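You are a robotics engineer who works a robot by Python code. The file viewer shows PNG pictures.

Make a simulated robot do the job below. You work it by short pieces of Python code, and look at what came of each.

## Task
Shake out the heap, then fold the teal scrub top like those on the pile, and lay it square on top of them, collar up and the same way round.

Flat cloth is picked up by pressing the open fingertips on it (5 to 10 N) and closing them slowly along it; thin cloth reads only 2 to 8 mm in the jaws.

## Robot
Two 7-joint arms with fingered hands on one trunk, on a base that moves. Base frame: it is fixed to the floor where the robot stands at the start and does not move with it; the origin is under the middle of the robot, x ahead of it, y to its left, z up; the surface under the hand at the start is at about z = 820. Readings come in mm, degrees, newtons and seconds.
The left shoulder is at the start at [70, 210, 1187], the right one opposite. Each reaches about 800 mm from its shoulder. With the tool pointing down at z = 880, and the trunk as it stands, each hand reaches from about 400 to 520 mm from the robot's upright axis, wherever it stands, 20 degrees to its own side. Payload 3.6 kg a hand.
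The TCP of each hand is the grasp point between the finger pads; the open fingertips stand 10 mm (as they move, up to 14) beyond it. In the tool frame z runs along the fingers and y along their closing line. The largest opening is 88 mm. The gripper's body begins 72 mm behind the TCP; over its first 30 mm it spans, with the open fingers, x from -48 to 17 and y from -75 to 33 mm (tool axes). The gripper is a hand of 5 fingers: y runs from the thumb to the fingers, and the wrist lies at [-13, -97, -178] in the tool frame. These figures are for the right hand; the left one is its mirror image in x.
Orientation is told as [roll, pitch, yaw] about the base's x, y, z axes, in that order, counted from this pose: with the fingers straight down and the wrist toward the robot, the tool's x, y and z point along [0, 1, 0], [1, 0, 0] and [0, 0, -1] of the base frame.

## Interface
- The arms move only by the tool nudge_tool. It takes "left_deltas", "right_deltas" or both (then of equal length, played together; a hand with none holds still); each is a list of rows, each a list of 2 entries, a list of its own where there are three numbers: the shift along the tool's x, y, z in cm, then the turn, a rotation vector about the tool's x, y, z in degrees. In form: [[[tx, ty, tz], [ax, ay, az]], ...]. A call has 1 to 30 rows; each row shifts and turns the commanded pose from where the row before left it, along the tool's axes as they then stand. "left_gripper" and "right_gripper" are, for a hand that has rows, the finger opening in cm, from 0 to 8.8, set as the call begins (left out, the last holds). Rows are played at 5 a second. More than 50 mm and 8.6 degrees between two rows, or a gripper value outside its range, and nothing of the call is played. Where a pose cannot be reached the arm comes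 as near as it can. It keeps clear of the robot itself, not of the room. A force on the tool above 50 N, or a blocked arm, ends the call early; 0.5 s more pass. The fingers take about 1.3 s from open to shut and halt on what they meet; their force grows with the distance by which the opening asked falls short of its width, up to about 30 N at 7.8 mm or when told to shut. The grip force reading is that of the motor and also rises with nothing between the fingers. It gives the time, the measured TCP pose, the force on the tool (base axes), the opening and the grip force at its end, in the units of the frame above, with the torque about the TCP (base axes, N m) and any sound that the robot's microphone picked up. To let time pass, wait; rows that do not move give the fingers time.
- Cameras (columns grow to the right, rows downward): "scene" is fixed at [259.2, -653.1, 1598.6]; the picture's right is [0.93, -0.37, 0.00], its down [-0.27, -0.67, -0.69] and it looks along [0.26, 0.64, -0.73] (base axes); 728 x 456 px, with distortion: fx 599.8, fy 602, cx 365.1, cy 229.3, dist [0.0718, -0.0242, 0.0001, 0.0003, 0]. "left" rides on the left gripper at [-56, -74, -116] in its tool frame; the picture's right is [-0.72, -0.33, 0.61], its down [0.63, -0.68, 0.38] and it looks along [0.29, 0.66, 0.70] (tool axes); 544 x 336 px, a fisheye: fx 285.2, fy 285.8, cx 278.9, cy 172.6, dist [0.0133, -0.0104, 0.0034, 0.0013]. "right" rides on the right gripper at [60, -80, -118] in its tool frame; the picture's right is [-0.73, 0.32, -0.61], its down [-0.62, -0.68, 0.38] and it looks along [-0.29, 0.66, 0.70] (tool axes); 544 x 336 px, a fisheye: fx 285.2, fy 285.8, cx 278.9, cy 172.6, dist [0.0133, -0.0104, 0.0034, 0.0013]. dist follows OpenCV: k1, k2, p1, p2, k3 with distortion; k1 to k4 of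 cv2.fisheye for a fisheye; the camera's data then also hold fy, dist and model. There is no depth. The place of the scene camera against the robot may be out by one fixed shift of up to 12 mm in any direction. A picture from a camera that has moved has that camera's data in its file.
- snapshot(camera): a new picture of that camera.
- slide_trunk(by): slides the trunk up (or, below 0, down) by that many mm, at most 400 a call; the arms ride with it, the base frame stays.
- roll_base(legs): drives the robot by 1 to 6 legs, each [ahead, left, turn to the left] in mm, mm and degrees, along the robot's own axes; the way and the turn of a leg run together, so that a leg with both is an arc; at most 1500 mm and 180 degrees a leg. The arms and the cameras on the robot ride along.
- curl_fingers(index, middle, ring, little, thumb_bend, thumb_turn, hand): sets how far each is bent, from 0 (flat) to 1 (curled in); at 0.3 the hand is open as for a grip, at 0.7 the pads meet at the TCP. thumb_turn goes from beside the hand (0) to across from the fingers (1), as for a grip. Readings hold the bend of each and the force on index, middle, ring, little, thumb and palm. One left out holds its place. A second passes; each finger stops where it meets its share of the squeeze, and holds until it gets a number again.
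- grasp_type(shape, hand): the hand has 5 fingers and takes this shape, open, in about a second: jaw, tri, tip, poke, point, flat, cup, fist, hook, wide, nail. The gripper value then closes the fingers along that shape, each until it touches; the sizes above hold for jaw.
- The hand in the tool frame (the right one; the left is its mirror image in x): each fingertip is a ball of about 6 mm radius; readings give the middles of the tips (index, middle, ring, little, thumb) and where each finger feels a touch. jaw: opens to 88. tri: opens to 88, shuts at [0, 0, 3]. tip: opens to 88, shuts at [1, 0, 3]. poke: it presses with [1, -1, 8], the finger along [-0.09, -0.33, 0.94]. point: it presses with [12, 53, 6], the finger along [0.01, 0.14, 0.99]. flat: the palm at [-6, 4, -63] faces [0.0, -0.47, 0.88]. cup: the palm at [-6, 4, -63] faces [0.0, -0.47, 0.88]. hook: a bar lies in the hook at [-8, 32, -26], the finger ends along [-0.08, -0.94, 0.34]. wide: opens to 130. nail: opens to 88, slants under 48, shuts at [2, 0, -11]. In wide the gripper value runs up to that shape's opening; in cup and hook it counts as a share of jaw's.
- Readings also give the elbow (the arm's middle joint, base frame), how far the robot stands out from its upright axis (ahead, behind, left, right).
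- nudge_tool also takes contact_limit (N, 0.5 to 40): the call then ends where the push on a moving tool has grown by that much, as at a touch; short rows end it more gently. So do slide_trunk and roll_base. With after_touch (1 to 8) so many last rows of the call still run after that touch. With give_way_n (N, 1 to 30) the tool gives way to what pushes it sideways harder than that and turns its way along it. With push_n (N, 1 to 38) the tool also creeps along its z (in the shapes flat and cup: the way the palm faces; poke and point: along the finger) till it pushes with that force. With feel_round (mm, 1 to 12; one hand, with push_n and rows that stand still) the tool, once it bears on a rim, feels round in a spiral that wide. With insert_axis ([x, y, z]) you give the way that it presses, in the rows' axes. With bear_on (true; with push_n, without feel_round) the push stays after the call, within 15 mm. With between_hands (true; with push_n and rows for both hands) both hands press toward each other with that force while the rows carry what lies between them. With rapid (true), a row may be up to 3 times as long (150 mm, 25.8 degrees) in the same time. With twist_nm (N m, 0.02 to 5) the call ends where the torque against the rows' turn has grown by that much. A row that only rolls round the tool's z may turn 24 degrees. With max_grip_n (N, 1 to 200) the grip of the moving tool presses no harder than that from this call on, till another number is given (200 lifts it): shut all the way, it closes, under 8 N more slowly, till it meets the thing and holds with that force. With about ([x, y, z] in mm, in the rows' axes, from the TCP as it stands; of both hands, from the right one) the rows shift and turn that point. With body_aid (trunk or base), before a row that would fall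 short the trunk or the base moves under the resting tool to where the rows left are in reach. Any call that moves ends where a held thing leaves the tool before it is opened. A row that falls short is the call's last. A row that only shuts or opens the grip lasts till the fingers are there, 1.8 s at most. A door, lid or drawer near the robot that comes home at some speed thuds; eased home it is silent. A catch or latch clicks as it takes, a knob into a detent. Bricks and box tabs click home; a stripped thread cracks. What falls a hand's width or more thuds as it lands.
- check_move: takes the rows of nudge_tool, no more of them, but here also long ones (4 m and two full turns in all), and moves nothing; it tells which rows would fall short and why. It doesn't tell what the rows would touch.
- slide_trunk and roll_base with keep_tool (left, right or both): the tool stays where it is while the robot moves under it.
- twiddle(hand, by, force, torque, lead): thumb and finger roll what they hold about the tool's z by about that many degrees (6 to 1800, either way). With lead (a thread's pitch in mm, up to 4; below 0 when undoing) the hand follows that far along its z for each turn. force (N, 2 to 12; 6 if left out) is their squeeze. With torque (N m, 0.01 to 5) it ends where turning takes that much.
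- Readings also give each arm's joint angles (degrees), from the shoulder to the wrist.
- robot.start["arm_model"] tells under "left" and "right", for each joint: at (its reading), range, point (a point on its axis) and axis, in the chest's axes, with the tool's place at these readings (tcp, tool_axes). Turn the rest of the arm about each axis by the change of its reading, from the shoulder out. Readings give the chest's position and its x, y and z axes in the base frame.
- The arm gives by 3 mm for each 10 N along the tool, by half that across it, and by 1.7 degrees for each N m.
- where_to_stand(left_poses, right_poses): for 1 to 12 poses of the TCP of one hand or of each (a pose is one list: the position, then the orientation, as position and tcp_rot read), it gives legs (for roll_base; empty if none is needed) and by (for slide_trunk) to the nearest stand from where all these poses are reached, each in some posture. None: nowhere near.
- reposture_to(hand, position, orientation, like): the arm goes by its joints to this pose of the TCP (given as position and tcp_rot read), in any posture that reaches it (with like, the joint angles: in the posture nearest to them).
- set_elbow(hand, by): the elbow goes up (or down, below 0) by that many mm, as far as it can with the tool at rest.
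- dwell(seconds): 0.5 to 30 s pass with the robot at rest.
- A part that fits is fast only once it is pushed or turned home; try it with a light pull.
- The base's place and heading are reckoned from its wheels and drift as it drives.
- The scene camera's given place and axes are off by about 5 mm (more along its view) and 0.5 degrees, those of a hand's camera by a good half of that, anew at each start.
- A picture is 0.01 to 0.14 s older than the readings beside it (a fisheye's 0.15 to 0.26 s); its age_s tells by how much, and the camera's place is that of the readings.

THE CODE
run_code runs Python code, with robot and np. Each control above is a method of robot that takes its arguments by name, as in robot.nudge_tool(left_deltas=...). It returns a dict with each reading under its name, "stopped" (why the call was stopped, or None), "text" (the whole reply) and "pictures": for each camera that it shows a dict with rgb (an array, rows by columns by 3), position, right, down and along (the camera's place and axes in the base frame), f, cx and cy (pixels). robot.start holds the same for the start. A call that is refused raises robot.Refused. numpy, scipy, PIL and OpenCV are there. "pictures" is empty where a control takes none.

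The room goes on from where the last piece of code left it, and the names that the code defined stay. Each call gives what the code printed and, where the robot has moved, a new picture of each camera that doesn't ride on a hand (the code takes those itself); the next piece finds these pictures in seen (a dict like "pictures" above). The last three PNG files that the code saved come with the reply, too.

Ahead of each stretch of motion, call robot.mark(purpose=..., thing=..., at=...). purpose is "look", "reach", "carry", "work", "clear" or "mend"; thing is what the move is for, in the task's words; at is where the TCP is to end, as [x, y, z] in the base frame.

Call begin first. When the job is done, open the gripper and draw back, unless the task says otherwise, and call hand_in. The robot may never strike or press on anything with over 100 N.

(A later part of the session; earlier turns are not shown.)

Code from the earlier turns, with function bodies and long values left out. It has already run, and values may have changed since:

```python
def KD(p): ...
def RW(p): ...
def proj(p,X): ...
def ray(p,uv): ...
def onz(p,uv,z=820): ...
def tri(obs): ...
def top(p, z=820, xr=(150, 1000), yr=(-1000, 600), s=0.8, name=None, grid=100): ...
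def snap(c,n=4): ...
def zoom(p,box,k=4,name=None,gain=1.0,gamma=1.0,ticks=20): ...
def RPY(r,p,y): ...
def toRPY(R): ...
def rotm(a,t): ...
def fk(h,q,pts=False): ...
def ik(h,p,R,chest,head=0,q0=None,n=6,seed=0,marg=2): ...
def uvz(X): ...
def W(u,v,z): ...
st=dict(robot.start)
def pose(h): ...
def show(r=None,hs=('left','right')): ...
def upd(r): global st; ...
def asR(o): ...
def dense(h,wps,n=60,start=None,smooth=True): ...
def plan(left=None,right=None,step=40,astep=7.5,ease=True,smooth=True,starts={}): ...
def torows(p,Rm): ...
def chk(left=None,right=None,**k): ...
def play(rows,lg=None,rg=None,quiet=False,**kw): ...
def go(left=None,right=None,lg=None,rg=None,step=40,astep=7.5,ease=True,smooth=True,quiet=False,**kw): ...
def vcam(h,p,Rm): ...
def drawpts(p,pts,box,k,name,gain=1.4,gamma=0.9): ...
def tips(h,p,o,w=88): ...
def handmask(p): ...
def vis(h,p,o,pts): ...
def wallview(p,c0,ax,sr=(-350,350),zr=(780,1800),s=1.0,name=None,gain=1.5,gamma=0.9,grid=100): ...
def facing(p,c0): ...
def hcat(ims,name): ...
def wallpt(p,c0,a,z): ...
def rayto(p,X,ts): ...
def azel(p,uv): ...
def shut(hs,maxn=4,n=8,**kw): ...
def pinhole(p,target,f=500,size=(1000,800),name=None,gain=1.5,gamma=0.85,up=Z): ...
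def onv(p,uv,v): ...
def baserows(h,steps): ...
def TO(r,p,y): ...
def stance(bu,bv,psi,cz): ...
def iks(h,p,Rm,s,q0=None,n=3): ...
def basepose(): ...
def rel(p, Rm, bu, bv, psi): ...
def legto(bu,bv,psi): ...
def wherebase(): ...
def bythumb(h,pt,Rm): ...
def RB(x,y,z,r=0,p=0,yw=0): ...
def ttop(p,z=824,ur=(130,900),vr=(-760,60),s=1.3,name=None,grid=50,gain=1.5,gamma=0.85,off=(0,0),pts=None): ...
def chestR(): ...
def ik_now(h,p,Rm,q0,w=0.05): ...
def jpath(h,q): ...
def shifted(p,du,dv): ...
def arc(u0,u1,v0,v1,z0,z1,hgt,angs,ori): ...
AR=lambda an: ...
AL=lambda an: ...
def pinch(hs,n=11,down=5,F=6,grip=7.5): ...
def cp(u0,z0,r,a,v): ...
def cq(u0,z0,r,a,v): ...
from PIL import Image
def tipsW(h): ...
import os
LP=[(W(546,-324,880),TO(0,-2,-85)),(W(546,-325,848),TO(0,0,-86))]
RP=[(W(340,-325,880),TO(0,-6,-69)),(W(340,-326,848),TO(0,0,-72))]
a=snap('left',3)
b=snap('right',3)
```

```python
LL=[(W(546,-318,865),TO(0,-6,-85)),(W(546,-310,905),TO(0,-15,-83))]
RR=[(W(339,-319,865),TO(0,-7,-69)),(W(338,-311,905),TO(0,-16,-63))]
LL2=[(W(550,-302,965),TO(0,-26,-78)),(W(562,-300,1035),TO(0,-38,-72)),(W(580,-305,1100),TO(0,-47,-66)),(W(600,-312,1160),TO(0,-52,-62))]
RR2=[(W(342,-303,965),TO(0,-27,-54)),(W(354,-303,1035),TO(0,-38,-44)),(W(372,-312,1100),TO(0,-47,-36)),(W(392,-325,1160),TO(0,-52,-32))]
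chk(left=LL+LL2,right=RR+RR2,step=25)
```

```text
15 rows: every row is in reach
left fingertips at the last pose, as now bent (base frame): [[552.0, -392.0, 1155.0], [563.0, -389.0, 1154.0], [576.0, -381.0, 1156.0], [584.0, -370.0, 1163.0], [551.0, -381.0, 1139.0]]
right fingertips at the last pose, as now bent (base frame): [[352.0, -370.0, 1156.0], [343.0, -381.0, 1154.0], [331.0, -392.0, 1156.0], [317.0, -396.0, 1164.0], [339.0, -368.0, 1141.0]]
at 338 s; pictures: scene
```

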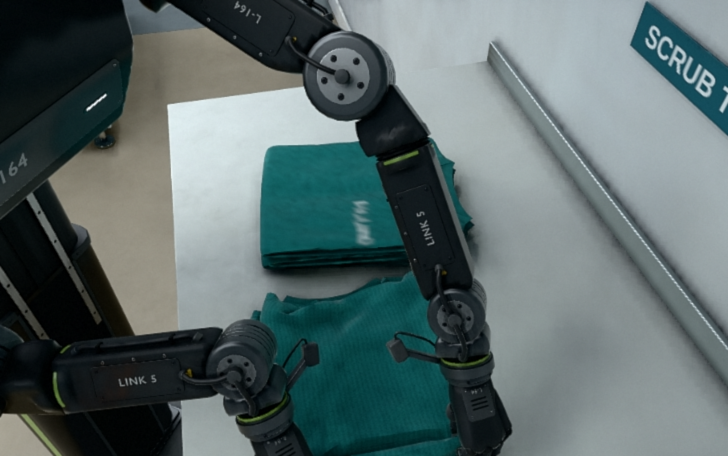

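```python
robot.mark(purpose="carry", thing="teal scrub top: lift it by its fold end and lay it on the pile, collar up", at=[float(x) for x in W(365,270,905)])
r=go(left=LL,right=RR,step=18,max_grip_n=9)
s=snap('scene',4); a=snap('left',3); b=snap('right',3)
zoom(s,(200,240,560,456),k=3,name='z.png',gain=1.6,gamma=0.85)
hcat([zoom(a,(150,40,544,336),k=2,gain=1.4,gamma=0.8),zoom(b,(0,0,370,336),k=2,gain=1.5,gamma=0.8)],'hands.png')
```

```text
t 339.5 stopped None base [60.7, 2.4, -43.0] chest [61.9, 5.4, 1319.4]
  left [499.9, -381.2, 901.9] uvz [ 546. -311.  902.] [-0.2, -15.0, -91.1] F [-0.2, 0.1, -0.3] w 0.0 g 8.6 ff [0.0, 0.0, 0.0, 0.0, 0.1, 0.1] 
     q [76.5, 21.4, -122.6, 73.1, -11.9, -6.5, 104.4] el [522.0, -14.0, 1235.0]
  right [293.8, -354.0, 903.0] uvz [ 339. -311.  903.] [-0.2, -16.3, -70.7] F [0.3, -0.7, 0.0] w 0.0 g 8.7 ff [0.0, 0.1, 0.1, 0.0, 0.1, 0.0] 
     q [-10.9, 1.3, -32.5, 112.3, -50.6, -74.0, 60.4] el [-52.0, -164.0, 1013.0]
  >> left joints allow a turn about the tool's z of: [60.0, -150.0] | right joints allow a turn about the tool's z of: [20.0, -300.0]
at 340 s; pictures: scene, z.png, hands.png
```

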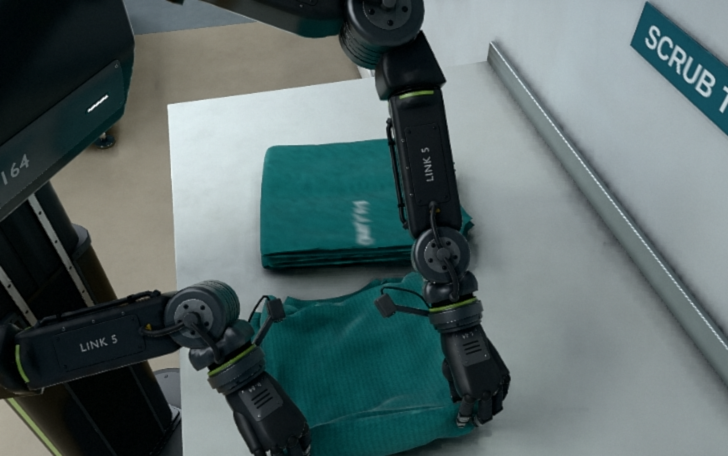

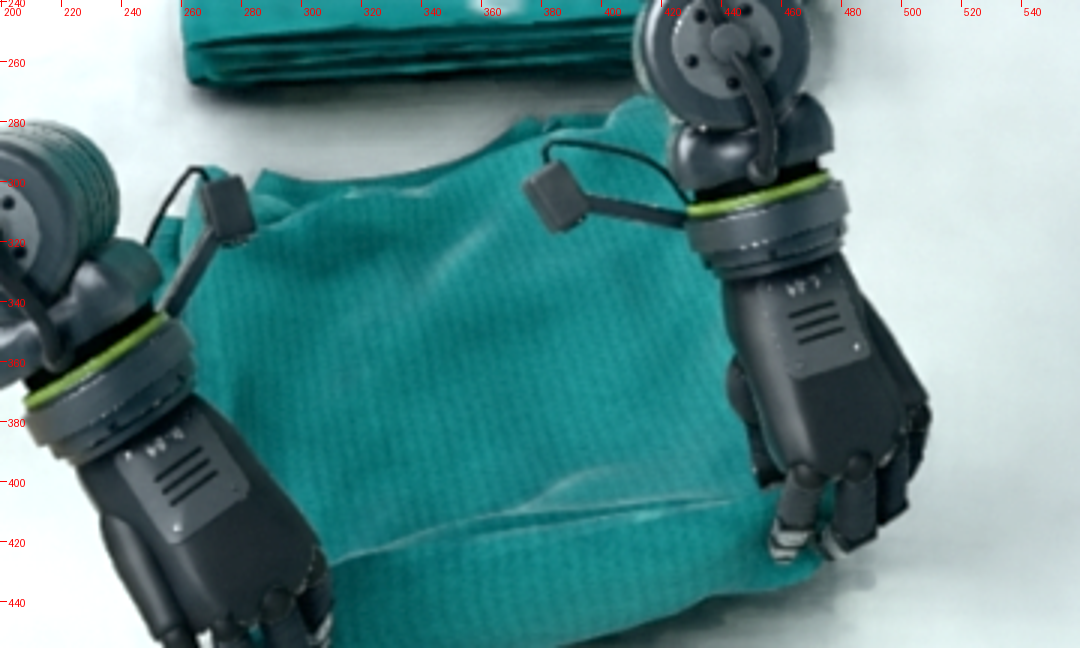

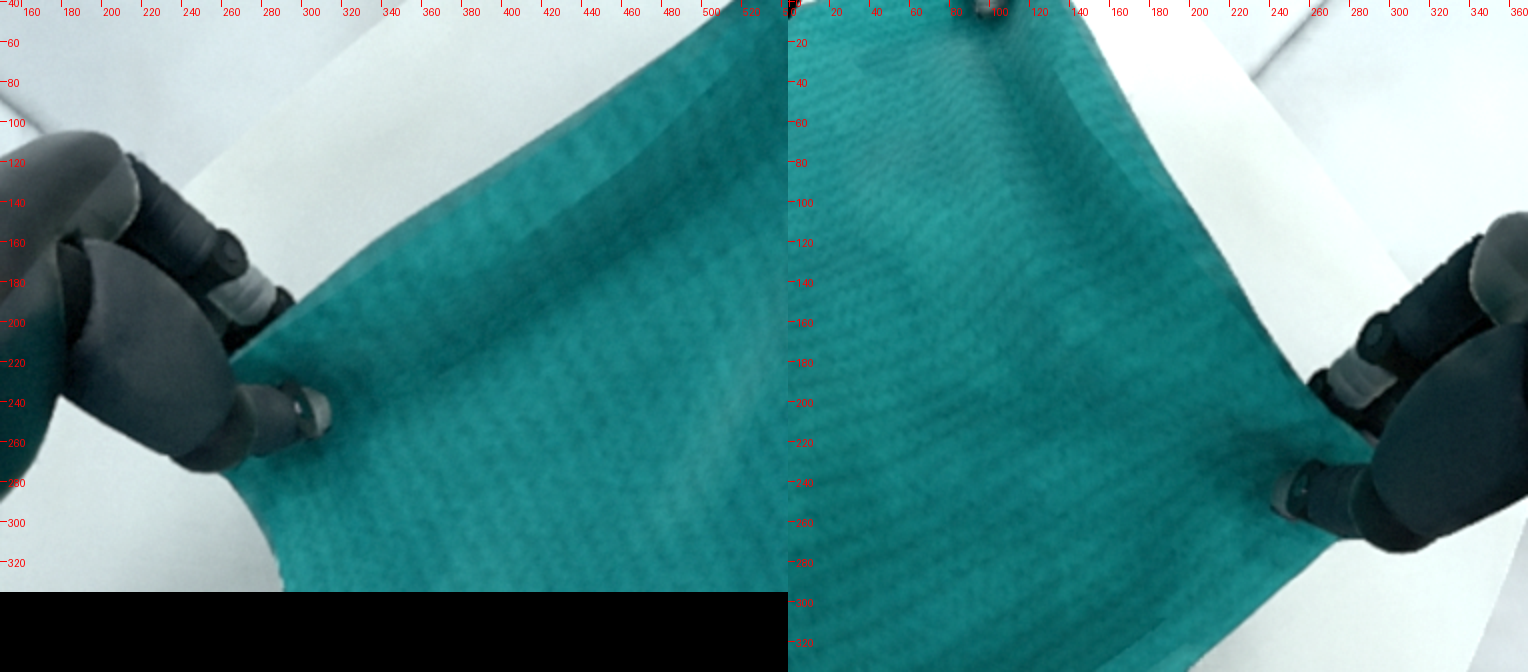

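```python
LL2=[(W(553,-302,965),TO(0,-26,-78)),(W(566,-300,1035),TO(0,-38,-72)),(W(584,-305,1100),TO(0,-47,-66)),(W(603,-312,1160),TO(0,-52,-62))]
RR2=[(W(340,-303,965),TO(0,-27,-54)),(W(352,-303,1035),TO(0,-38,-44)),(W(370,-310,1100),TO(0,-47,-37)),(W(389,-320,1160),TO(0,-52,-33))]
r=go(left=LL2,right=RR2,step=22)
s=snap('scene',4); a=snap('left',3); b=snap('right',3)
hcat([zoom(a,(0,0,544,336),k=1,gain=1.4,gamma=0.8,ticks=50),zoom(b,(0,0,544,336),k=1,gain=1.4,gamma=0.8,ticks=50)],'hands.png')
zoom(s,(200,100,700,456),k=2,name='z.png',gain=1.7,gamma=0.8)
```

```text
t 342.8 stopped None base [60.7, 2.4, -43.0] chest [62.0, 5.6, 1319.0]
  left [556.0, -389.2, 1160.8] uvz [ 603. -311. 1161.] [-0.3, -51.9, -69.2] F [-1.9, 1.0, -1.7] w 0.0 g 8.8 ff [0.0, 0.1, 0.1, 0.0, 0.0, 0.0] 
     q [75.9, 41.9, -94.6, 104.7, -25.6, -39.1, 105.9] el [554.0, 84.0, 1257.0]
  right [344.4, -369.1, 1160.0] uvz [ 391. -320. 1160.] [-0.7, -51.8, -40.1] F [0.2, -2.3, 0.5] w 0.0 g 9.2 ff [0.1, 0.1, 0.0, 0.1, 0.0, 0.0] 
     q [3.8, 17.6, -38.1, 141.2, -39.4, -62.4, 40.9] el [-53.0, -278.0, 1024.0]
  >> left joints allow a turn about the tool's z of: [310.0, -60.0] | right joints allow a turn about the tool's z of: [40.0, -280.0]
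at 344 s; pictures: scene, hands.png, z.png
```

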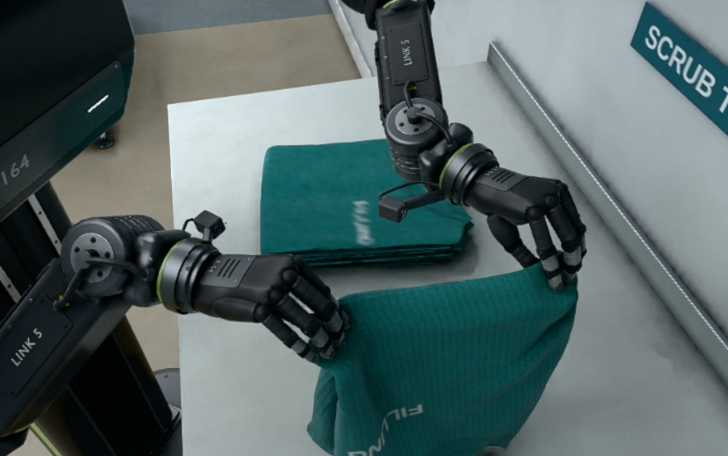

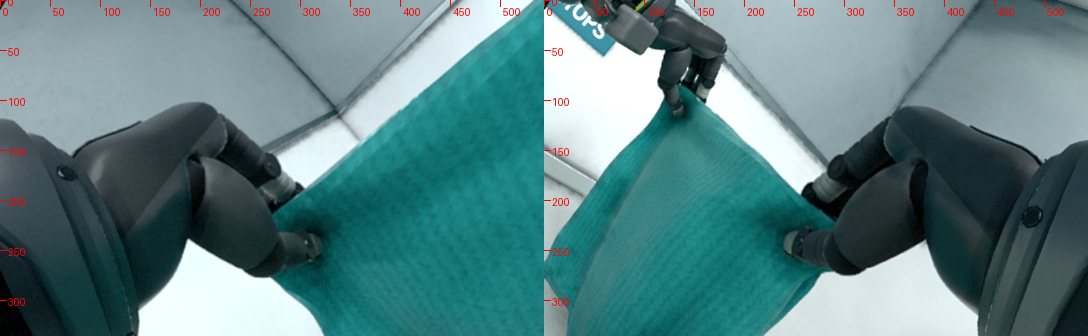

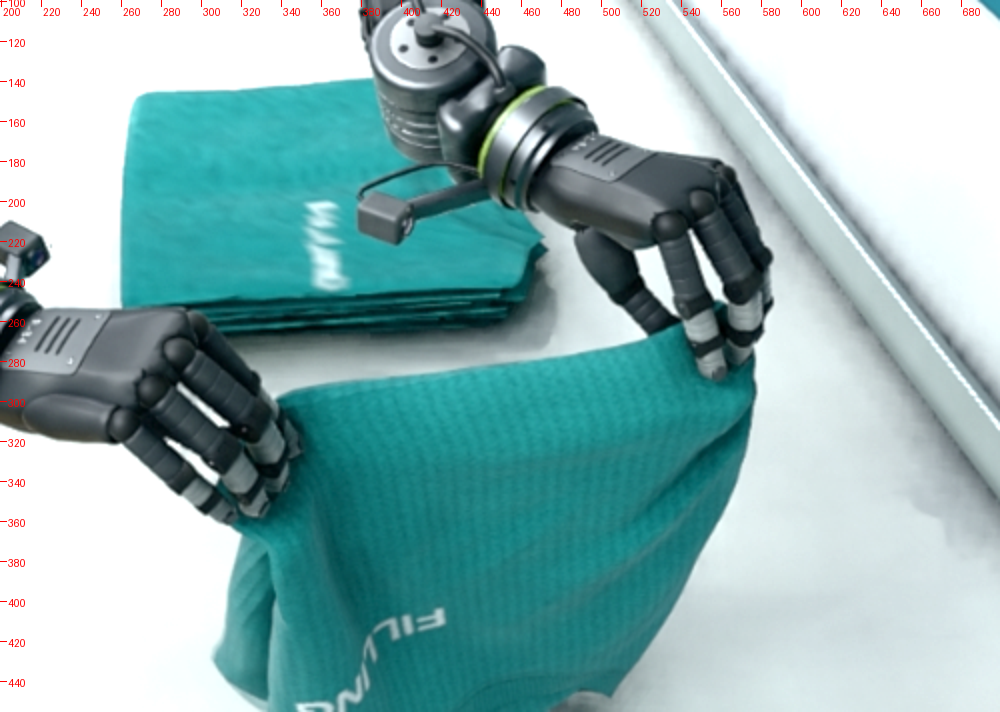

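```python
print(st['trunk travel left (down, up)'])
r=robot.slide_trunk(by=80); upd(r); show()
pL,RL=pose('left'); pR,RRr=pose('right')
bu,bv=wherebase()[0]; ps=wherebase()[1]
c0=(np.array(uvz(pL))+np.array(uvz(pR)))/2; dv=np.array(uvz(pL))-np.array(uvz(pR)); a0_=np.degrees(np.arctan2(dv[1],dv[0])); half=np.linalg.norm(dv[:2])/2
c1=np.array([bu+715*np.cos(np.radians(ps)),bv+715*np.sin(np.radians(ps)),1252]); a1_=ps+90
print(c0,c1,a0_,a1_,half)
LT=[];RT=[]
for t in (0.25,0.5,0.75,1.0):
    c=c0+(c1-c0)*t; an=np.radians(a0_+(a1_-a0_)*t); hf=half+(108-half)*t; d=np.array([np.cos(an),np.sin(an),0])*hf
    LT.append((W(*(c+d)),TO(0,-52,-62+(ps-3+62)*t))); RT.append((W(*(c-d)),TO(0,-52,-33+(ps+33)*t)))
chk(left=LT,right=RT,step=18)
```

```text
[-856.0, 84.0]
t 345.3 stopped None base [60.7, 2.4, -43.0] chest [62.2, 5.4, 1399.9]
  left [556.1, -389.7, 1239.5] uvz [ 603. -312. 1240.] [-0.3, -51.9, -69.1] F [-2.1, 1.4, -1.6] w 0.0 g 9.0 ff [0.0, 0.0, 0.1, 0.0, 0.0, 0.0] 
     q [75.3, 41.8, -94.2, 104.5, -26.1, -39.0, 105.8] el [554.0, 84.0, 1335.0]
  right [344.5, -370.1, 1239.2] uvz [ 391. -321. 1239.] [-0.5, -51.7, -40.3] F [0.1, -2.5, 0.8] w 0.0 g 9.2 ff [0.0, 0.1, 0.1, 0.0, 0.0, 0.1] 
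     q [3.5, 17.4, -37.7, 141.0, -39.4, -61.9, 40.9] el [-54.0, -277.0, 1104.0]
[ 497.14108667 -316.14053828 1239.35      ] [ 643.53837691 -402.16820143 1252.        ] 2.4079301174051073 54.7 106.25290584261685
16 rows: every row is in reach
left fingertips at the last pose, as now bent (base frame): [[653.0, -412.0, 1251.0], [667.0, -402.0, 1250.0], [674.0, -390.0, 1251.0], [677.0, -376.0, 1259.0], [651.0, -399.0, 1237.0]]
right fingertips at the last pose, as now bent (base frame): [[516.0, -559.0, 1252.0], [504.0, -572.0, 1251.0], [491.0, -581.0, 1252.0], [477.0, -585.0, 1259.0], [503.0, -557.0, 1238.0]]
at 346 s; pictures: scene
```

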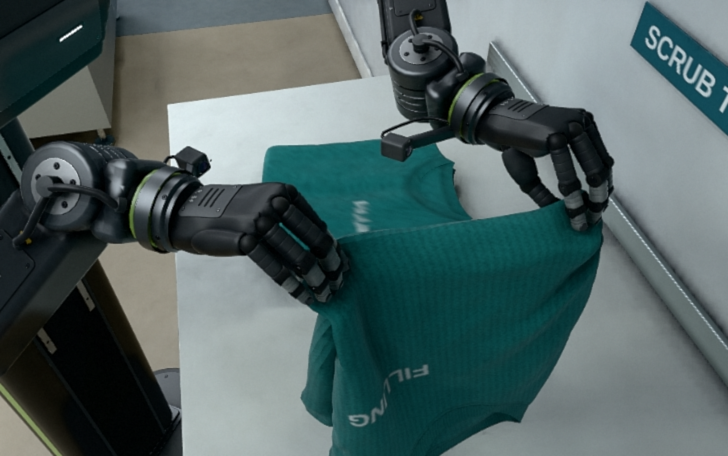

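```python
r=go(left=LT,right=RT,step=18)
S3=(20,224,-9.3)
leg=legto(*S3); print(leg)
r=robot.roll_base(legs=[leg],contact_limit=15); upd(r); show(); print(wherebase())
s=snap('scene',4); a=snap('left',3); b=snap('right',3)
hcat([zoom(a,(0,0,544,336),k=1,gain=1.4,gamma=0.8,ticks=50),zoom(b,(0,0,544,336),k=1,gain=1.4,gamma=0.8,ticks=50)],'hands.png')
zoom(s,(230,0,680,300),k=2,name='z.png',gain=1.6,gamma=0.8)
```

```text
t 349.7 stopped None base [60.7, 2.4, -43.0] chest [63.4, 3.9, 1399.2]
  left [658.2, -407.2, 1252.6] uvz [ 707. -315. 1253.] [0.2, -52.2, -46.2] F [0.2, -0.2, -1.8] w 0.0 g 8.5 ff [0.0, 0.1, 0.0, 0.0, 0.0, 0.0] 
     q [77.9, 33.0, -92.8, 88.8, -16.3, -54.4, 101.3] el [546.0, 36.0, 1340.0]
  right [508.4, -563.7, 1252.8] uvz [ 579. -490. 1253.] [0.3, -52.2, -43.0] F [-0.9, -0.1, 0.9] w 0.0 g 8.9 ff [0.0, 0.1, 0.0, 0.0, 0.1, 0.1] 
     q [38.6, 12.4, -30.3, 89.8, -23.7, -42.0, 47.0] el [84.0, -374.0, 1178.1]
  >> left joints allow a turn about the tool's z of: [330.0, -80.0] | right joints allow a turn about the tool's z of: [50.0, -70.0]
[-118.9, 184.0, 26.0]
t 354.9 stopped None base [53.6, 226.9, -17.8] chest [54.7, 225.6, 1399.2]
  left [768.0, 106.6, 1252.5] uvz [ 747.  209. 1252.] [0.2, -52.2, -21.1] F [-0.2, -1.0, -0.4] w 0.0 g 9.5 ff [0.1, 0.0, 0.1, 0.1, 0.0, 0.1] 
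     q [77.8, 32.9, -92.8, 88.8, -16.4, -54.3, 101.3] el [477.9, 460.0, 1340.0]
  right [699.4, -98.7, 1252.7] uvz [ 706.   -4. 1253.] [0.4, -52.2, -17.8] F [0.5, 1.4, -0.3] w 0.0 g 8.8 ff [0.0, 0.0, 0.0, 0.0, 0.1, 0.0] 
     q [38.6, 12.4, -30.3, 89.6, -23.7, -41.9, 47.0] el [235.0, -107.0, 1179.0]
([23.0, 232.0], -10.1)
at 356 s; pictures: scene, hands.png, z.png
```

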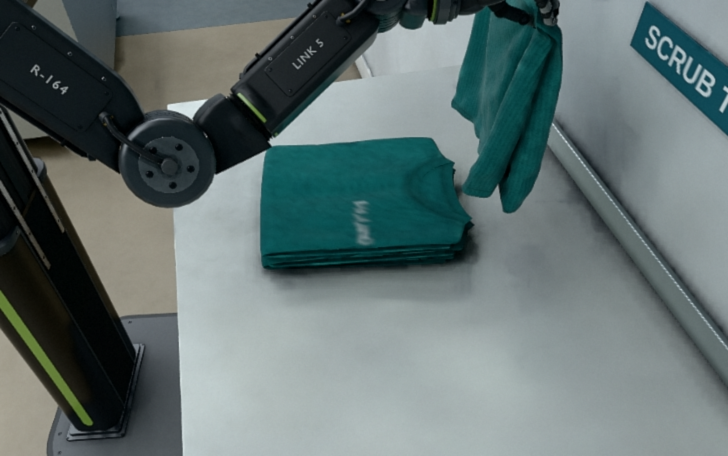

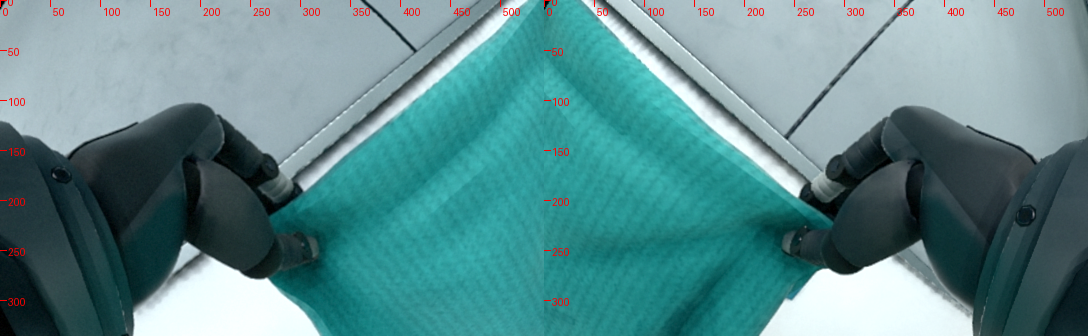

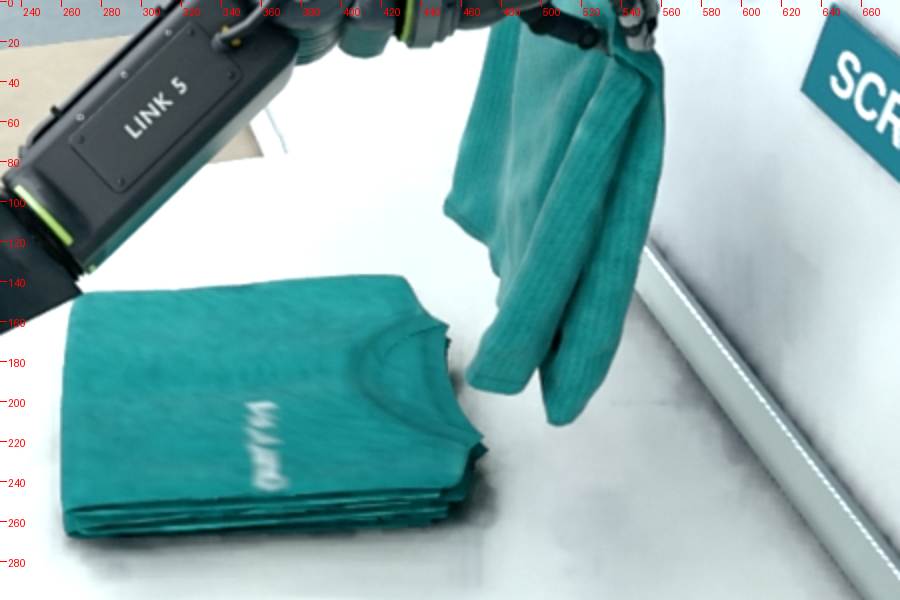

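```python
s=snap('scene',8)
zoom(s,(245,125,490,280),k=5,name='z.png',gain=1.9,gamma=0.8,ticks=10)
drawpts(s,tipsW('right'),(490,0,580,50),9,'b.png')
def o1(p,px,z): 
    X=onz(p,px,z); return np.array(uvz(np.array(X).reshape(-1,3)[0]))
for px in [(264,267),(300,267),(400,264),(440,261)]: print('bottom',px,np.round(o1(s,px,822)))
for px in [(261,254),(300,251),(400,246),(450,244)]: print('top',px,[np.round(o1(s,px,z)[:2]).tolist() for z in (850,860,870,880)])
```

```text
bottom (264, 267) [338.  59. 822.]
bottom (300, 267) [396.  44. 822.]
bottom (400, 264) [561.   9. 822.]
bottom (440, 261) [629.  -1. 822.]
top (261, 254) [[337.0, 63.0], [337.0, 54.0], [337.0, 45.0], [337.0, 36.0]]
top (300, 251) [[400.0, 54.0], [399.0, 45.0], [399.0, 36.0], [398.0, 27.0]]
top (400, 246) [[564.0, 24.0], [561.0, 16.0], [559.0, 7.0], [556.0, -1.0]]
top (450, 244) [[647.0, 8.0], [643.0, -0.0], [639.0, -8.0], [635.0, -17.0]]
at 356 s; pictures: z.png, b.png
```

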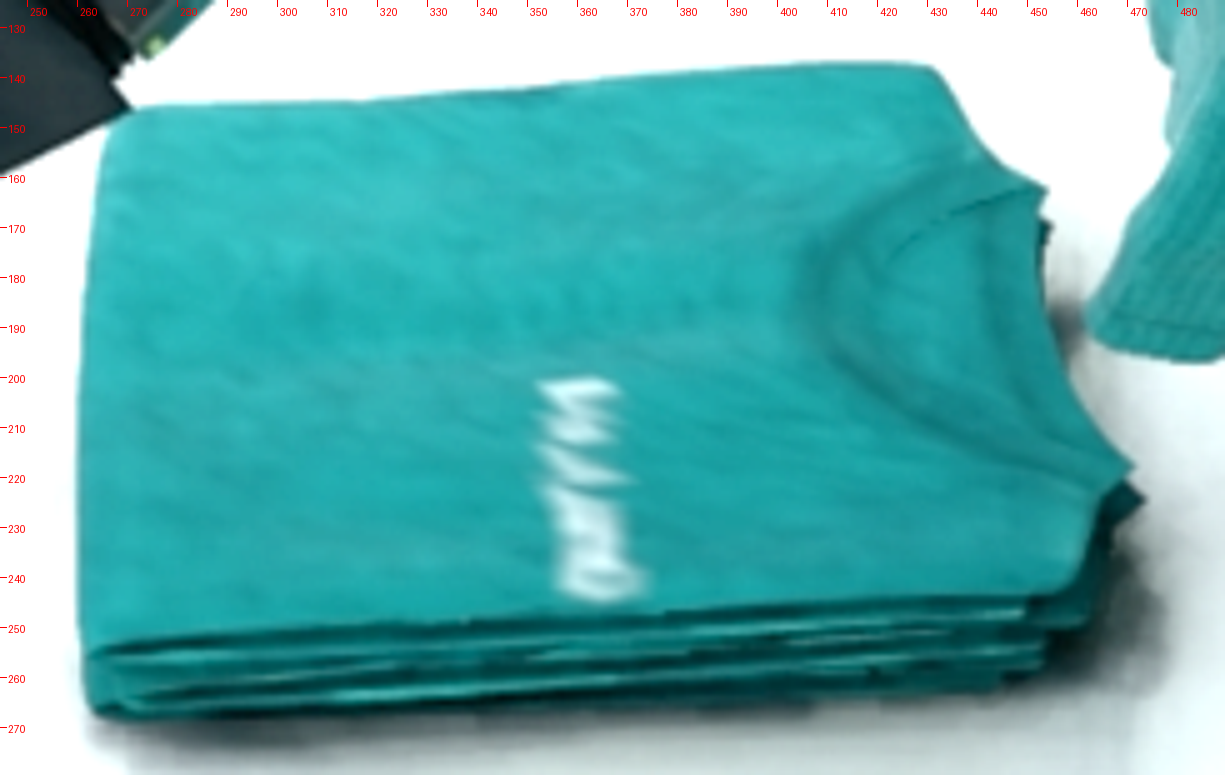

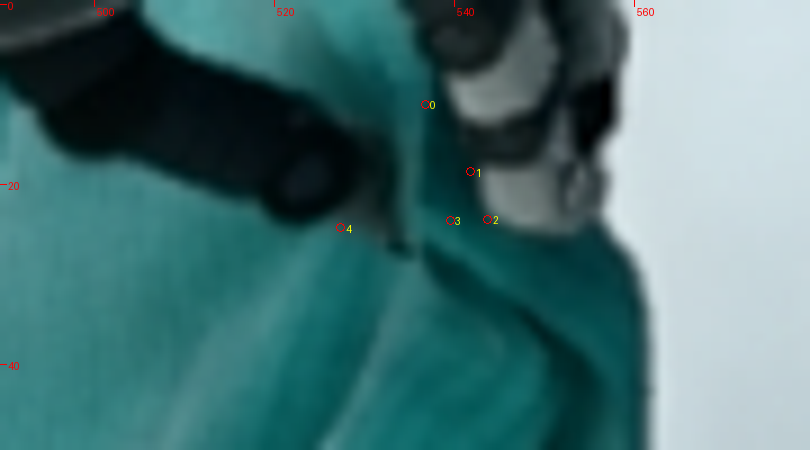

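```python
bb=vcam('right',W(312,-58,913),TO(0,-17,-55)); ss=shifted(s,-2,1)
for nm,o in [('print end',[(ss,(363,245)),(bb,(57,33))]),('NR corner',[(ss,(262,254)),(bb,(61,273))]),('collar tip check',[(ss,(286,294)),(bb,(111,234))])]:
    t=tri(o); print('  ',nm,np.round(uvz(t[0])),np.round(t[1],1))
# right top edge of the pile seen by that camera
for px in [(62,262),(55,180),(51,110),(58,50),(66,5)]:
    print(px,[np.round(o1(bb,px,z)[:2]).tolist() for z in (860,870,880)])
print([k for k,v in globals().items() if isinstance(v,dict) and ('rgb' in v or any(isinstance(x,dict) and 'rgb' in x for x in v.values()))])
```

```text
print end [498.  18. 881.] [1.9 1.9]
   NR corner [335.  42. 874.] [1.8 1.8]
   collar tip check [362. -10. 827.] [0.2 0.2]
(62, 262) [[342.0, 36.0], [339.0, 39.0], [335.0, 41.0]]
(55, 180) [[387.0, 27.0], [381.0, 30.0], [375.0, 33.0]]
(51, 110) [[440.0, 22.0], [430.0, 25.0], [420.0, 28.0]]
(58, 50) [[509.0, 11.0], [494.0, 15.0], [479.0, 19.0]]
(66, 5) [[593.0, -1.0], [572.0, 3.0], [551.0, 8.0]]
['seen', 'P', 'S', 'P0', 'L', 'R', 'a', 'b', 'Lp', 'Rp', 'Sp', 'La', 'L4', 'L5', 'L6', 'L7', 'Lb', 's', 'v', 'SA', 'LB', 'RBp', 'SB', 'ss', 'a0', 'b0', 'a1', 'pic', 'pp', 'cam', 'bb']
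at 356 s; pictures: none, as the robot has not moved
```

```python
PA=np.radians(-9.1); PO=np.array([360.0,172.0]); PE=np.array([np.cos(PA),np.sin(PA)]); PN=np.array([-np.sin(PA),np.cos(PA)])
def pq(x): 
    d=np.array(x[:2])-PO; return np.array([d@PE,d@PN,x[2]])
def fromPQ(p,q,z,off=(0,0)):
    x=PO+p*PE+q*PN-np.array(off); return W(x[0],x[1],z)
for h in ('left','right'): print(h,np.round(pq(uvz(pose(h)[0]))))
for nm,px in [('NR',(262,254)),('FR',(459,241)),('NL',(267,147)),('FL',(431,138)),('tipR',(471,218)),('tipL',(454,162)),('near mid',(260,200)),('neck back',(454,190))]:
    print(nm,np.round(pq(o1(s,px,876))))
for nm,px,q0 in [('hem R inner',(463,188),-105),('hem R outer',(487,196),-125),('shoulder R',(511,211),-130),('hem L',(452,103),125),('hem mid',(478,140),0)]:
    zs=np.arange(860,1100,2); P_=np.array([pq(o1(s,px,z)) for z in zs]); i=np.argmin(abs(P_[:,1]-q0)); print(nm,np.round(P_[i]))
```

```text
left [ 376.   97. 1252.]
right [ 370. -119. 1253.]
NR [  -0. -134.  876.]
FR [ 318. -134.  876.]
NL [  1. 135. 876.]
FL [316. 136. 876.]
tipR [348. -84. 876.]
tipL [347.  61. 876.]
near mid [ -8.  -9. 876.]
neck back [333. -13. 876.]
hem R inner [ 320. -105.  966.]
hem R outer [ 353. -124.  964.]
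shoulder R [ 394. -130.  934.]
hem L [346. 124. 962.]
hem mid [365.  -1. 974.]
at 356 s; pictures: none, as the robot has not moved
```

```python
OFF=(6,4); HW=108
def both(path,off=None,dq=0):
    off=OFF if off is None else off
    L_=[(fromPQ(p,HW+dq,z,off),TO(0,pt,-9.1-3)) for p,z,pt in path]; R_=[(fromPQ(p,-HW+dq,z,off),TO(0,pt,-9.1)) for p,z,pt in path]
    return L_,R_
P1=[(402,1215,-50),(398,1172,-48),(352,1161,-47),(300,1145,-45)]
P2=[(240,1110,-42),(180,1065,-37),(120,1015,-31)]
P3=[(72,967,-25),(38,930,-21),(12,910,-18)]
L_,R_=both(P1+P2+P3); chk(left=L_,right=R_,step=30)
```

```text
20 rows: every row is in reach
left fingertips at the last pose, as now bent (base frame): [[414.0, 215.0, 907.0], [421.0, 231.0, 906.0], [424.0, 244.0, 908.0], [425.0, 256.0, 919.0], [401.0, 228.0, 902.0]]
right fingertips at the last pose, as now bent (base frame): [[357.0, 22.0, 907.0], [353.0, 7.0, 905.0], [347.0, -8.0, 909.0], [340.0, -19.0, 920.0], [340.0, 21.0, 902.0]]
at 356 s; pictures: scene
```

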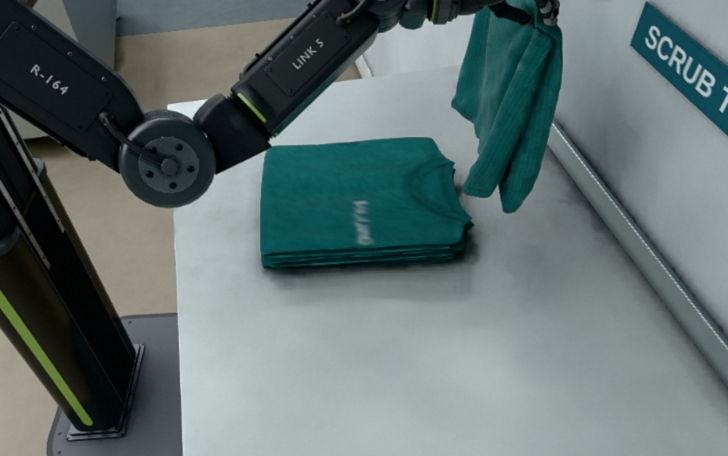

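```python
L_,R_=both([(400,1218,-50),(396,1174,-48)])
r=go(left=L_,right=R_,step=16)
s=snap('scene',6)
zoom(s,(380,20,620,290),k=4,name='z.png',gain=1.7,gamma=0.8,ticks=20)
drawpts(shifted(s,-OFF[0],-OFF[1]),tipsW('right'),(490,20,590,100),8,'b.png')
```

```text
t 358.4 stopped None base [53.7, 226.8, -17.8] chest [54.8, 226.2, 1398.7]
  left [783.4, 109.0, 1174.7] uvz [ 762.  213. 1175.] [0.1, -48.1, -19.8] F [-0.5, -2.0, -0.5] w 0.0 g 8.6 ff [0.0, 0.0, 0.0, 0.0, 0.0, 0.0] 
     q [71.9, 28.6, -94.2, 77.8, -20.5, -50.0, 106.6] el [474.0, 439.0, 1309.0]
  right [720.8, -98.1, 1175.0] uvz [ 7.270e+02 -1.000e+00  1.175e+03] [0.0, -48.2, -16.9] F [1.5, 1.0, -0.2] w 0.0 g 8.7 ff [0.0, 0.0, 0.0, 0.0, 0.0, 0.0] 
     q [38.5, 10.3, -32.8, 76.1, -29.9, -34.1, 55.4] el [239.0, -96.0, 1176.0]
  >> left joints allow a turn about the tool's z of: [160.0, -60.0] | right joints allow a turn about the tool's z of: [60.0, -150.0]
at 359 s; pictures: scene, z.png, b.png
```

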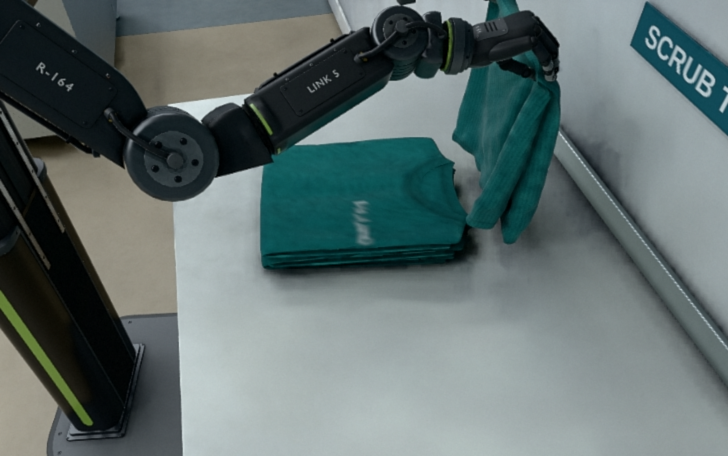

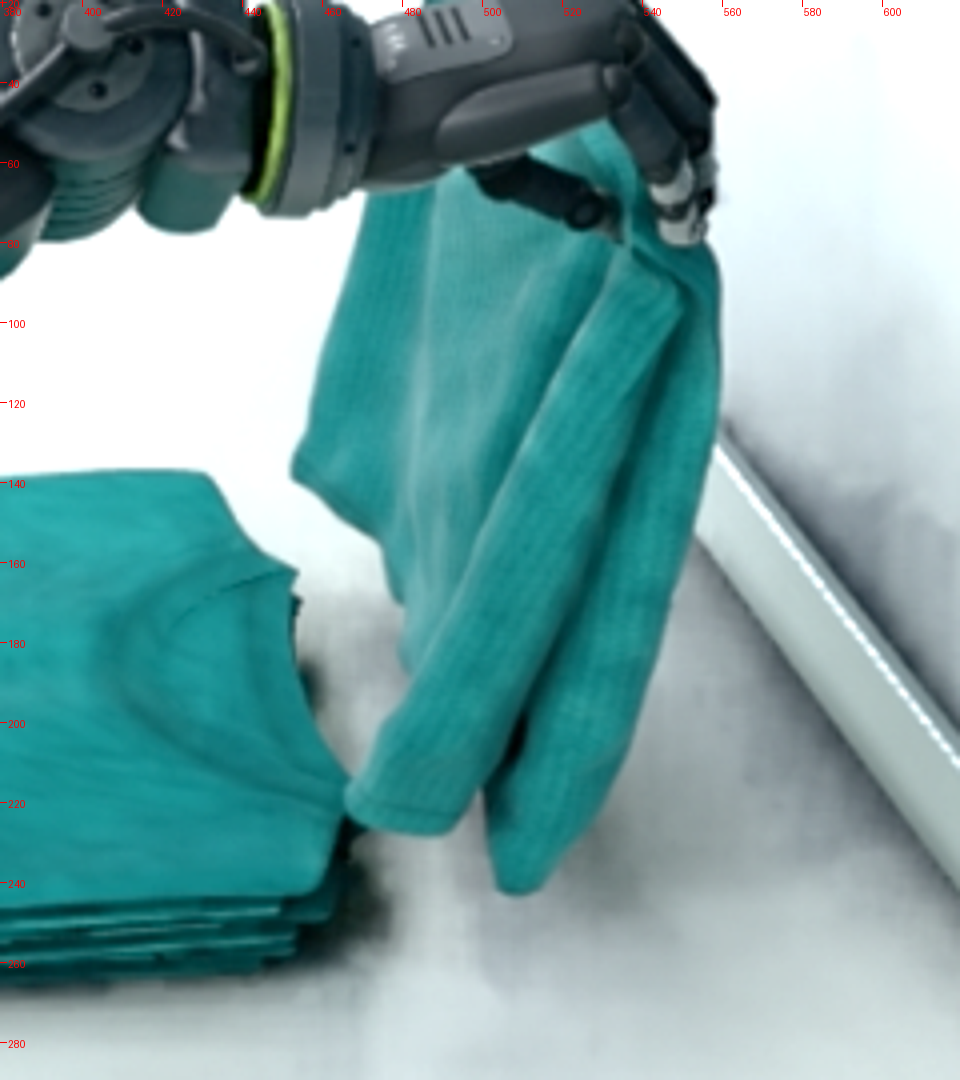

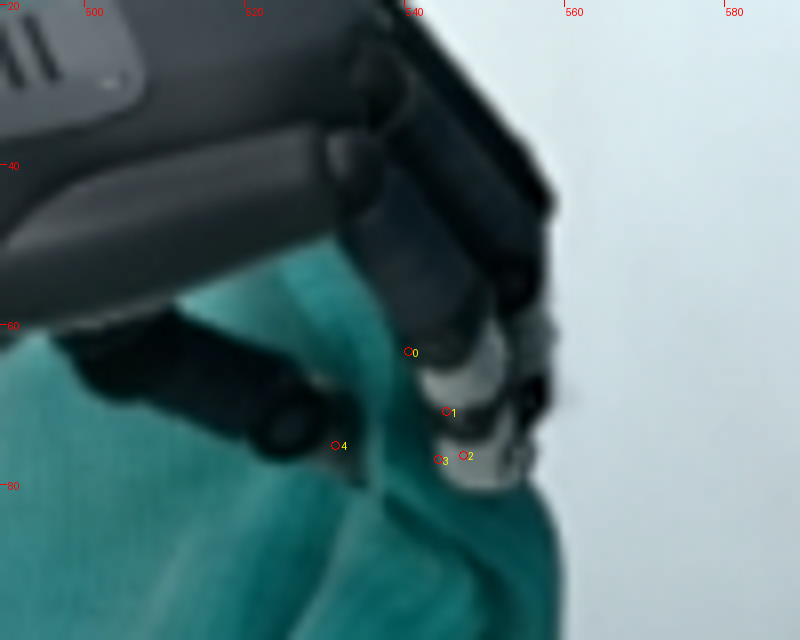

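```python
OFF=(8,3)
L_,R_=both([(352,1160,-47),(300,1144,-45),(240,1110,-42)])
r=go(left=L_,right=R_,step=14)
s=snap('scene',6); a=snap('left',3); b=snap('right',3)
zoom(s,(300,40,560,290),k=4,name='z.png',gain=1.7,gamma=0.8,ticks=20)
hcat([zoom(a,(0,0,544,336),k=1,gain=1.4,gamma=0.8,ticks=50),zoom(b,(0,0,544,336),k=1,gain=1.4,gamma=0.8,ticks=50)],'hands.png')
```

```text
t 362.5 stopped None base [53.7, 226.8, -17.8] chest [53.5, 226.6, 1399.7]
  left [632.1, 155.0, 1109.5] uvz [ 606.  238. 1110.] [0.0, -42.2, -19.7] F [-0.5, -1.5, 0.0] w 0.0 g 8.9 ff [0.1, 0.0, 0.1, 0.1, 0.1, 0.0] 
     q [61.5, 40.4, -98.6, 109.6, -24.9, -71.3, 104.4] el [444.0, 508.0, 1276.0]
  right [569.8, -51.6, 1110.4] uvz [ 572.   25. 1110.] [0.2, -41.8, -16.8] F [1.5, 0.6, 0.5] w 0.0 g 9.1 ff [0.0, 0.0, 0.0, 0.0, 0.0, 0.0] 
     q [13.2, 19.9, -34.8, 108.8, -31.8, -47.8, 54.6] el [111.0, -106.0, 1119.0]
  >> left joints allow a turn about the tool's z of: [280.0, -60.0] | right joints allow a turn about the tool's z of: [50.0, -100.0]
at 363 s; pictures: scene, z.png, hands.png
```

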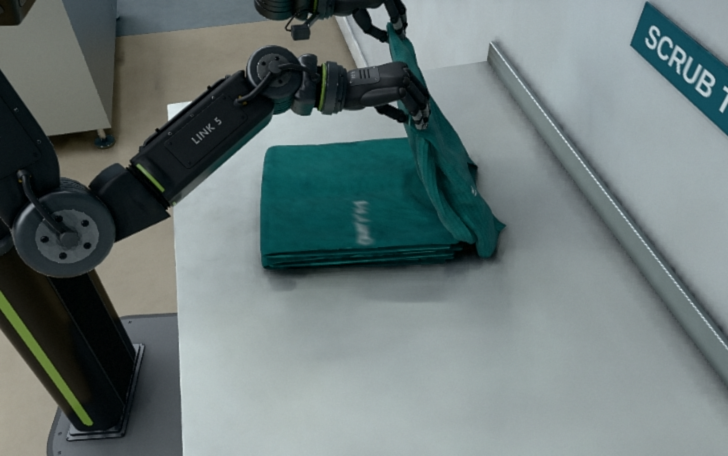

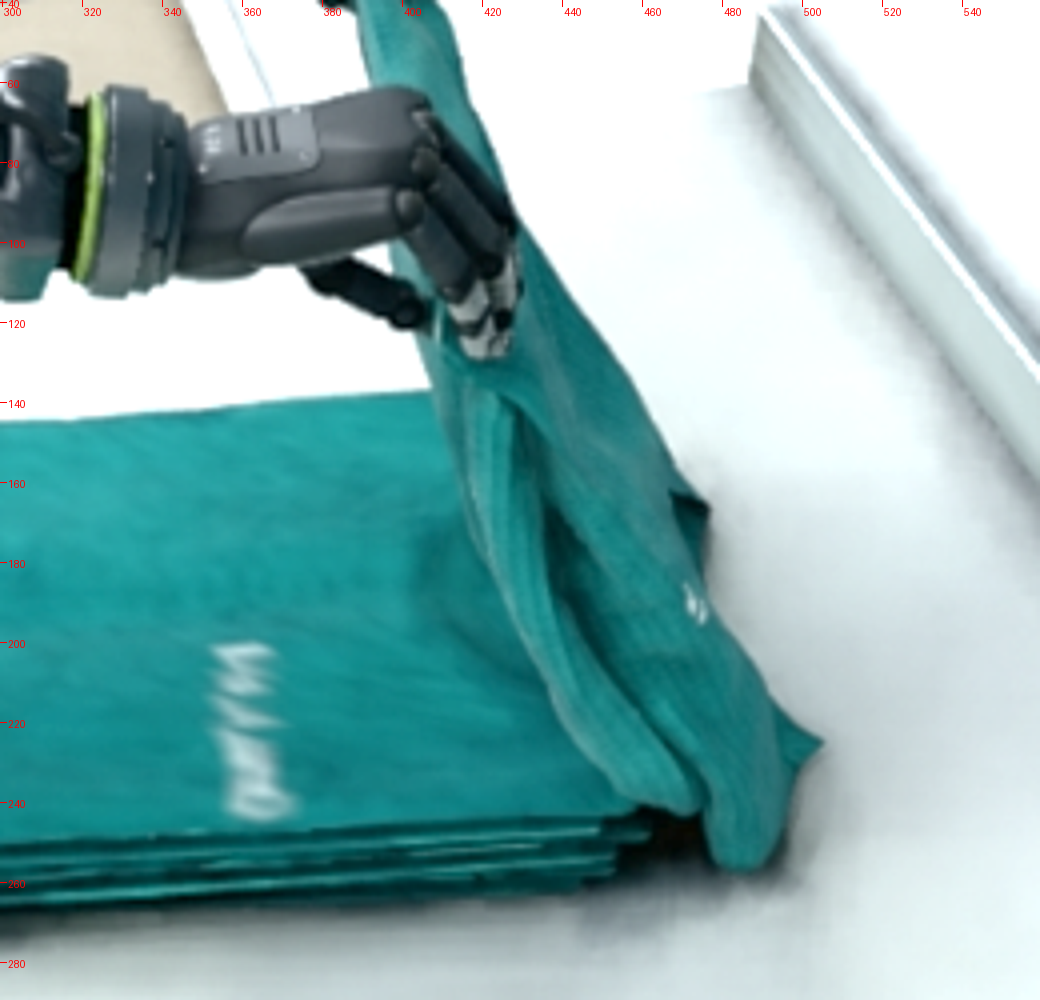

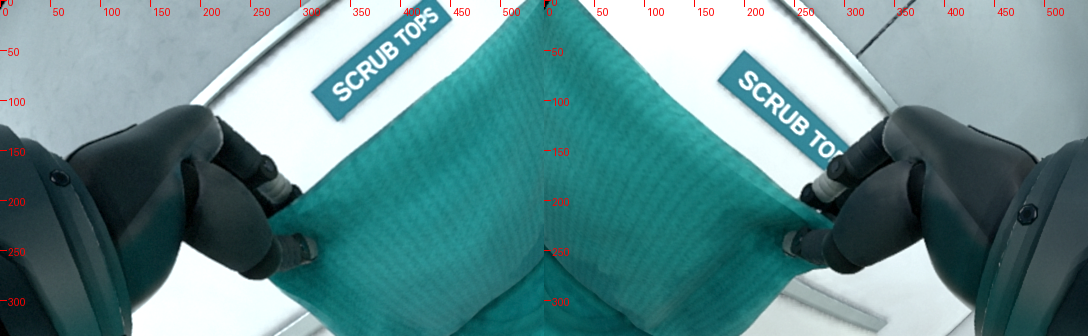

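```python
for nm,px in [('tipR',(505,225)),('tipL',(476,166)),('shoulder R',(486,256)),('hem R',(472,242)),('hem R edge',(455,237))]:
    print(nm,[np.round(pq(o1(s,px,z))).tolist() for z in (850,865,880,895)])
drawpts(shifted(s,-OFF[0],-OFF[1]),tipsW('right'),(380,80,460,145),8,'a.png'); drawpts(shifted(s,-OFF[0],-OFF[1]),tipsW('left'),(350,0,430,65),8,'b.png')
hcat([Image.open('a.png'),Image.open('b.png')],'z.png'); os.remove('a.png'); os.remove('b.png')
```

```text
tipR [[412.0, -81.0, 850.0], [405.0, -95.0, 865.0], [399.0, -109.0, 880.0], [393.0, -123.0, 895.0]]
tipL [[395.0, 76.0, 850.0], [389.0, 59.0, 865.0], [383.0, 42.0, 880.0], [378.0, 25.0, 895.0]]
shoulder R [[363.0, -148.0, 850.0], [358.0, -160.0, 865.0], [353.0, -173.0, 880.0], [348.0, -185.0, 895.0]]
hem R [[347.0, -115.0, 850.0], [342.0, -128.0, 865.0], [337.0, -142.0, 880.0], [333.0, -155.0, 895.0]]
hem R edge [[321.0, -101.0, 850.0], [316.0, -115.0, 865.0], [312.0, -128.0, 880.0], [308.0, -142.0, 895.0]]
at 363 s; pictures: z.png
```

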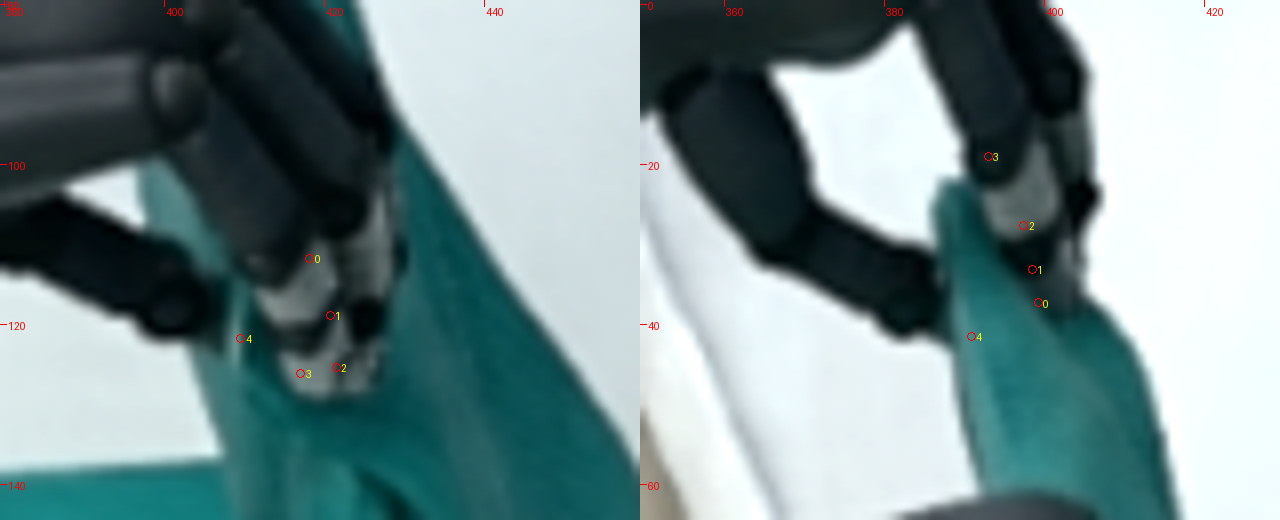

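```python
L1,R1=both([(205,1088,-39)],dq=8); L2,R2=both([(165,1060,-35),(125,1025,-31)],dq=10)
r=go(left=L1+L2,right=R1+R2,step=14)
s=snap('scene',6); a=snap('left',3); b=snap('right',3)
zoom(s,(240,60,520,290),k=4,name='z.png',gain=1.7,gamma=0.8,ticks=20)
hcat([zoom(a,(0,0,544,336),k=1,gain=1.4,gamma=0.8,ticks=50),zoom(b,(0,0,544,336),k=1,gain=1.4,gamma=0.8,ticks=50)],'hands.png')
```

```text
t 365.5 stopped None base [53.7, 226.8, -17.8] chest [52.4, 227.0, 1399.4]
  left [525.4, 197.7, 1025.8] uvz [ 494.  266. 1026.] [0.0, -30.7, -19.8] F [-0.4, -1.5, 0.1] w 0.0 g 9.0 ff [0.0, 0.0, 0.0, 0.0, 0.0, 0.1] 
     q [35.8, 45.1, -86.6, 119.1, -31.0, -73.1, 95.3] el [374.0, 551.0, 1208.0]
  right [462.9, -9.1, 1024.2] uvz [ 460.   53. 1024.] [-0.3, -31.0, -16.6] F [1.8, 1.7, 0.3] w 0.0 g 9.1 ff [0.0, 0.0, 0.0, 0.0, 0.0, 0.0] 
     q [-4.4, 22.0, -37.6, 117.0, -37.7, -51.8, 57.1] el [23.0, -88.0, 1108.0]
  >> left joints allow a turn about the tool's z of: [100.0, -70.0] | right joints allow a turn about the tool's z of: [50.0, -270.0]
at 367 s; pictures: scene, z.png, hands.png
```

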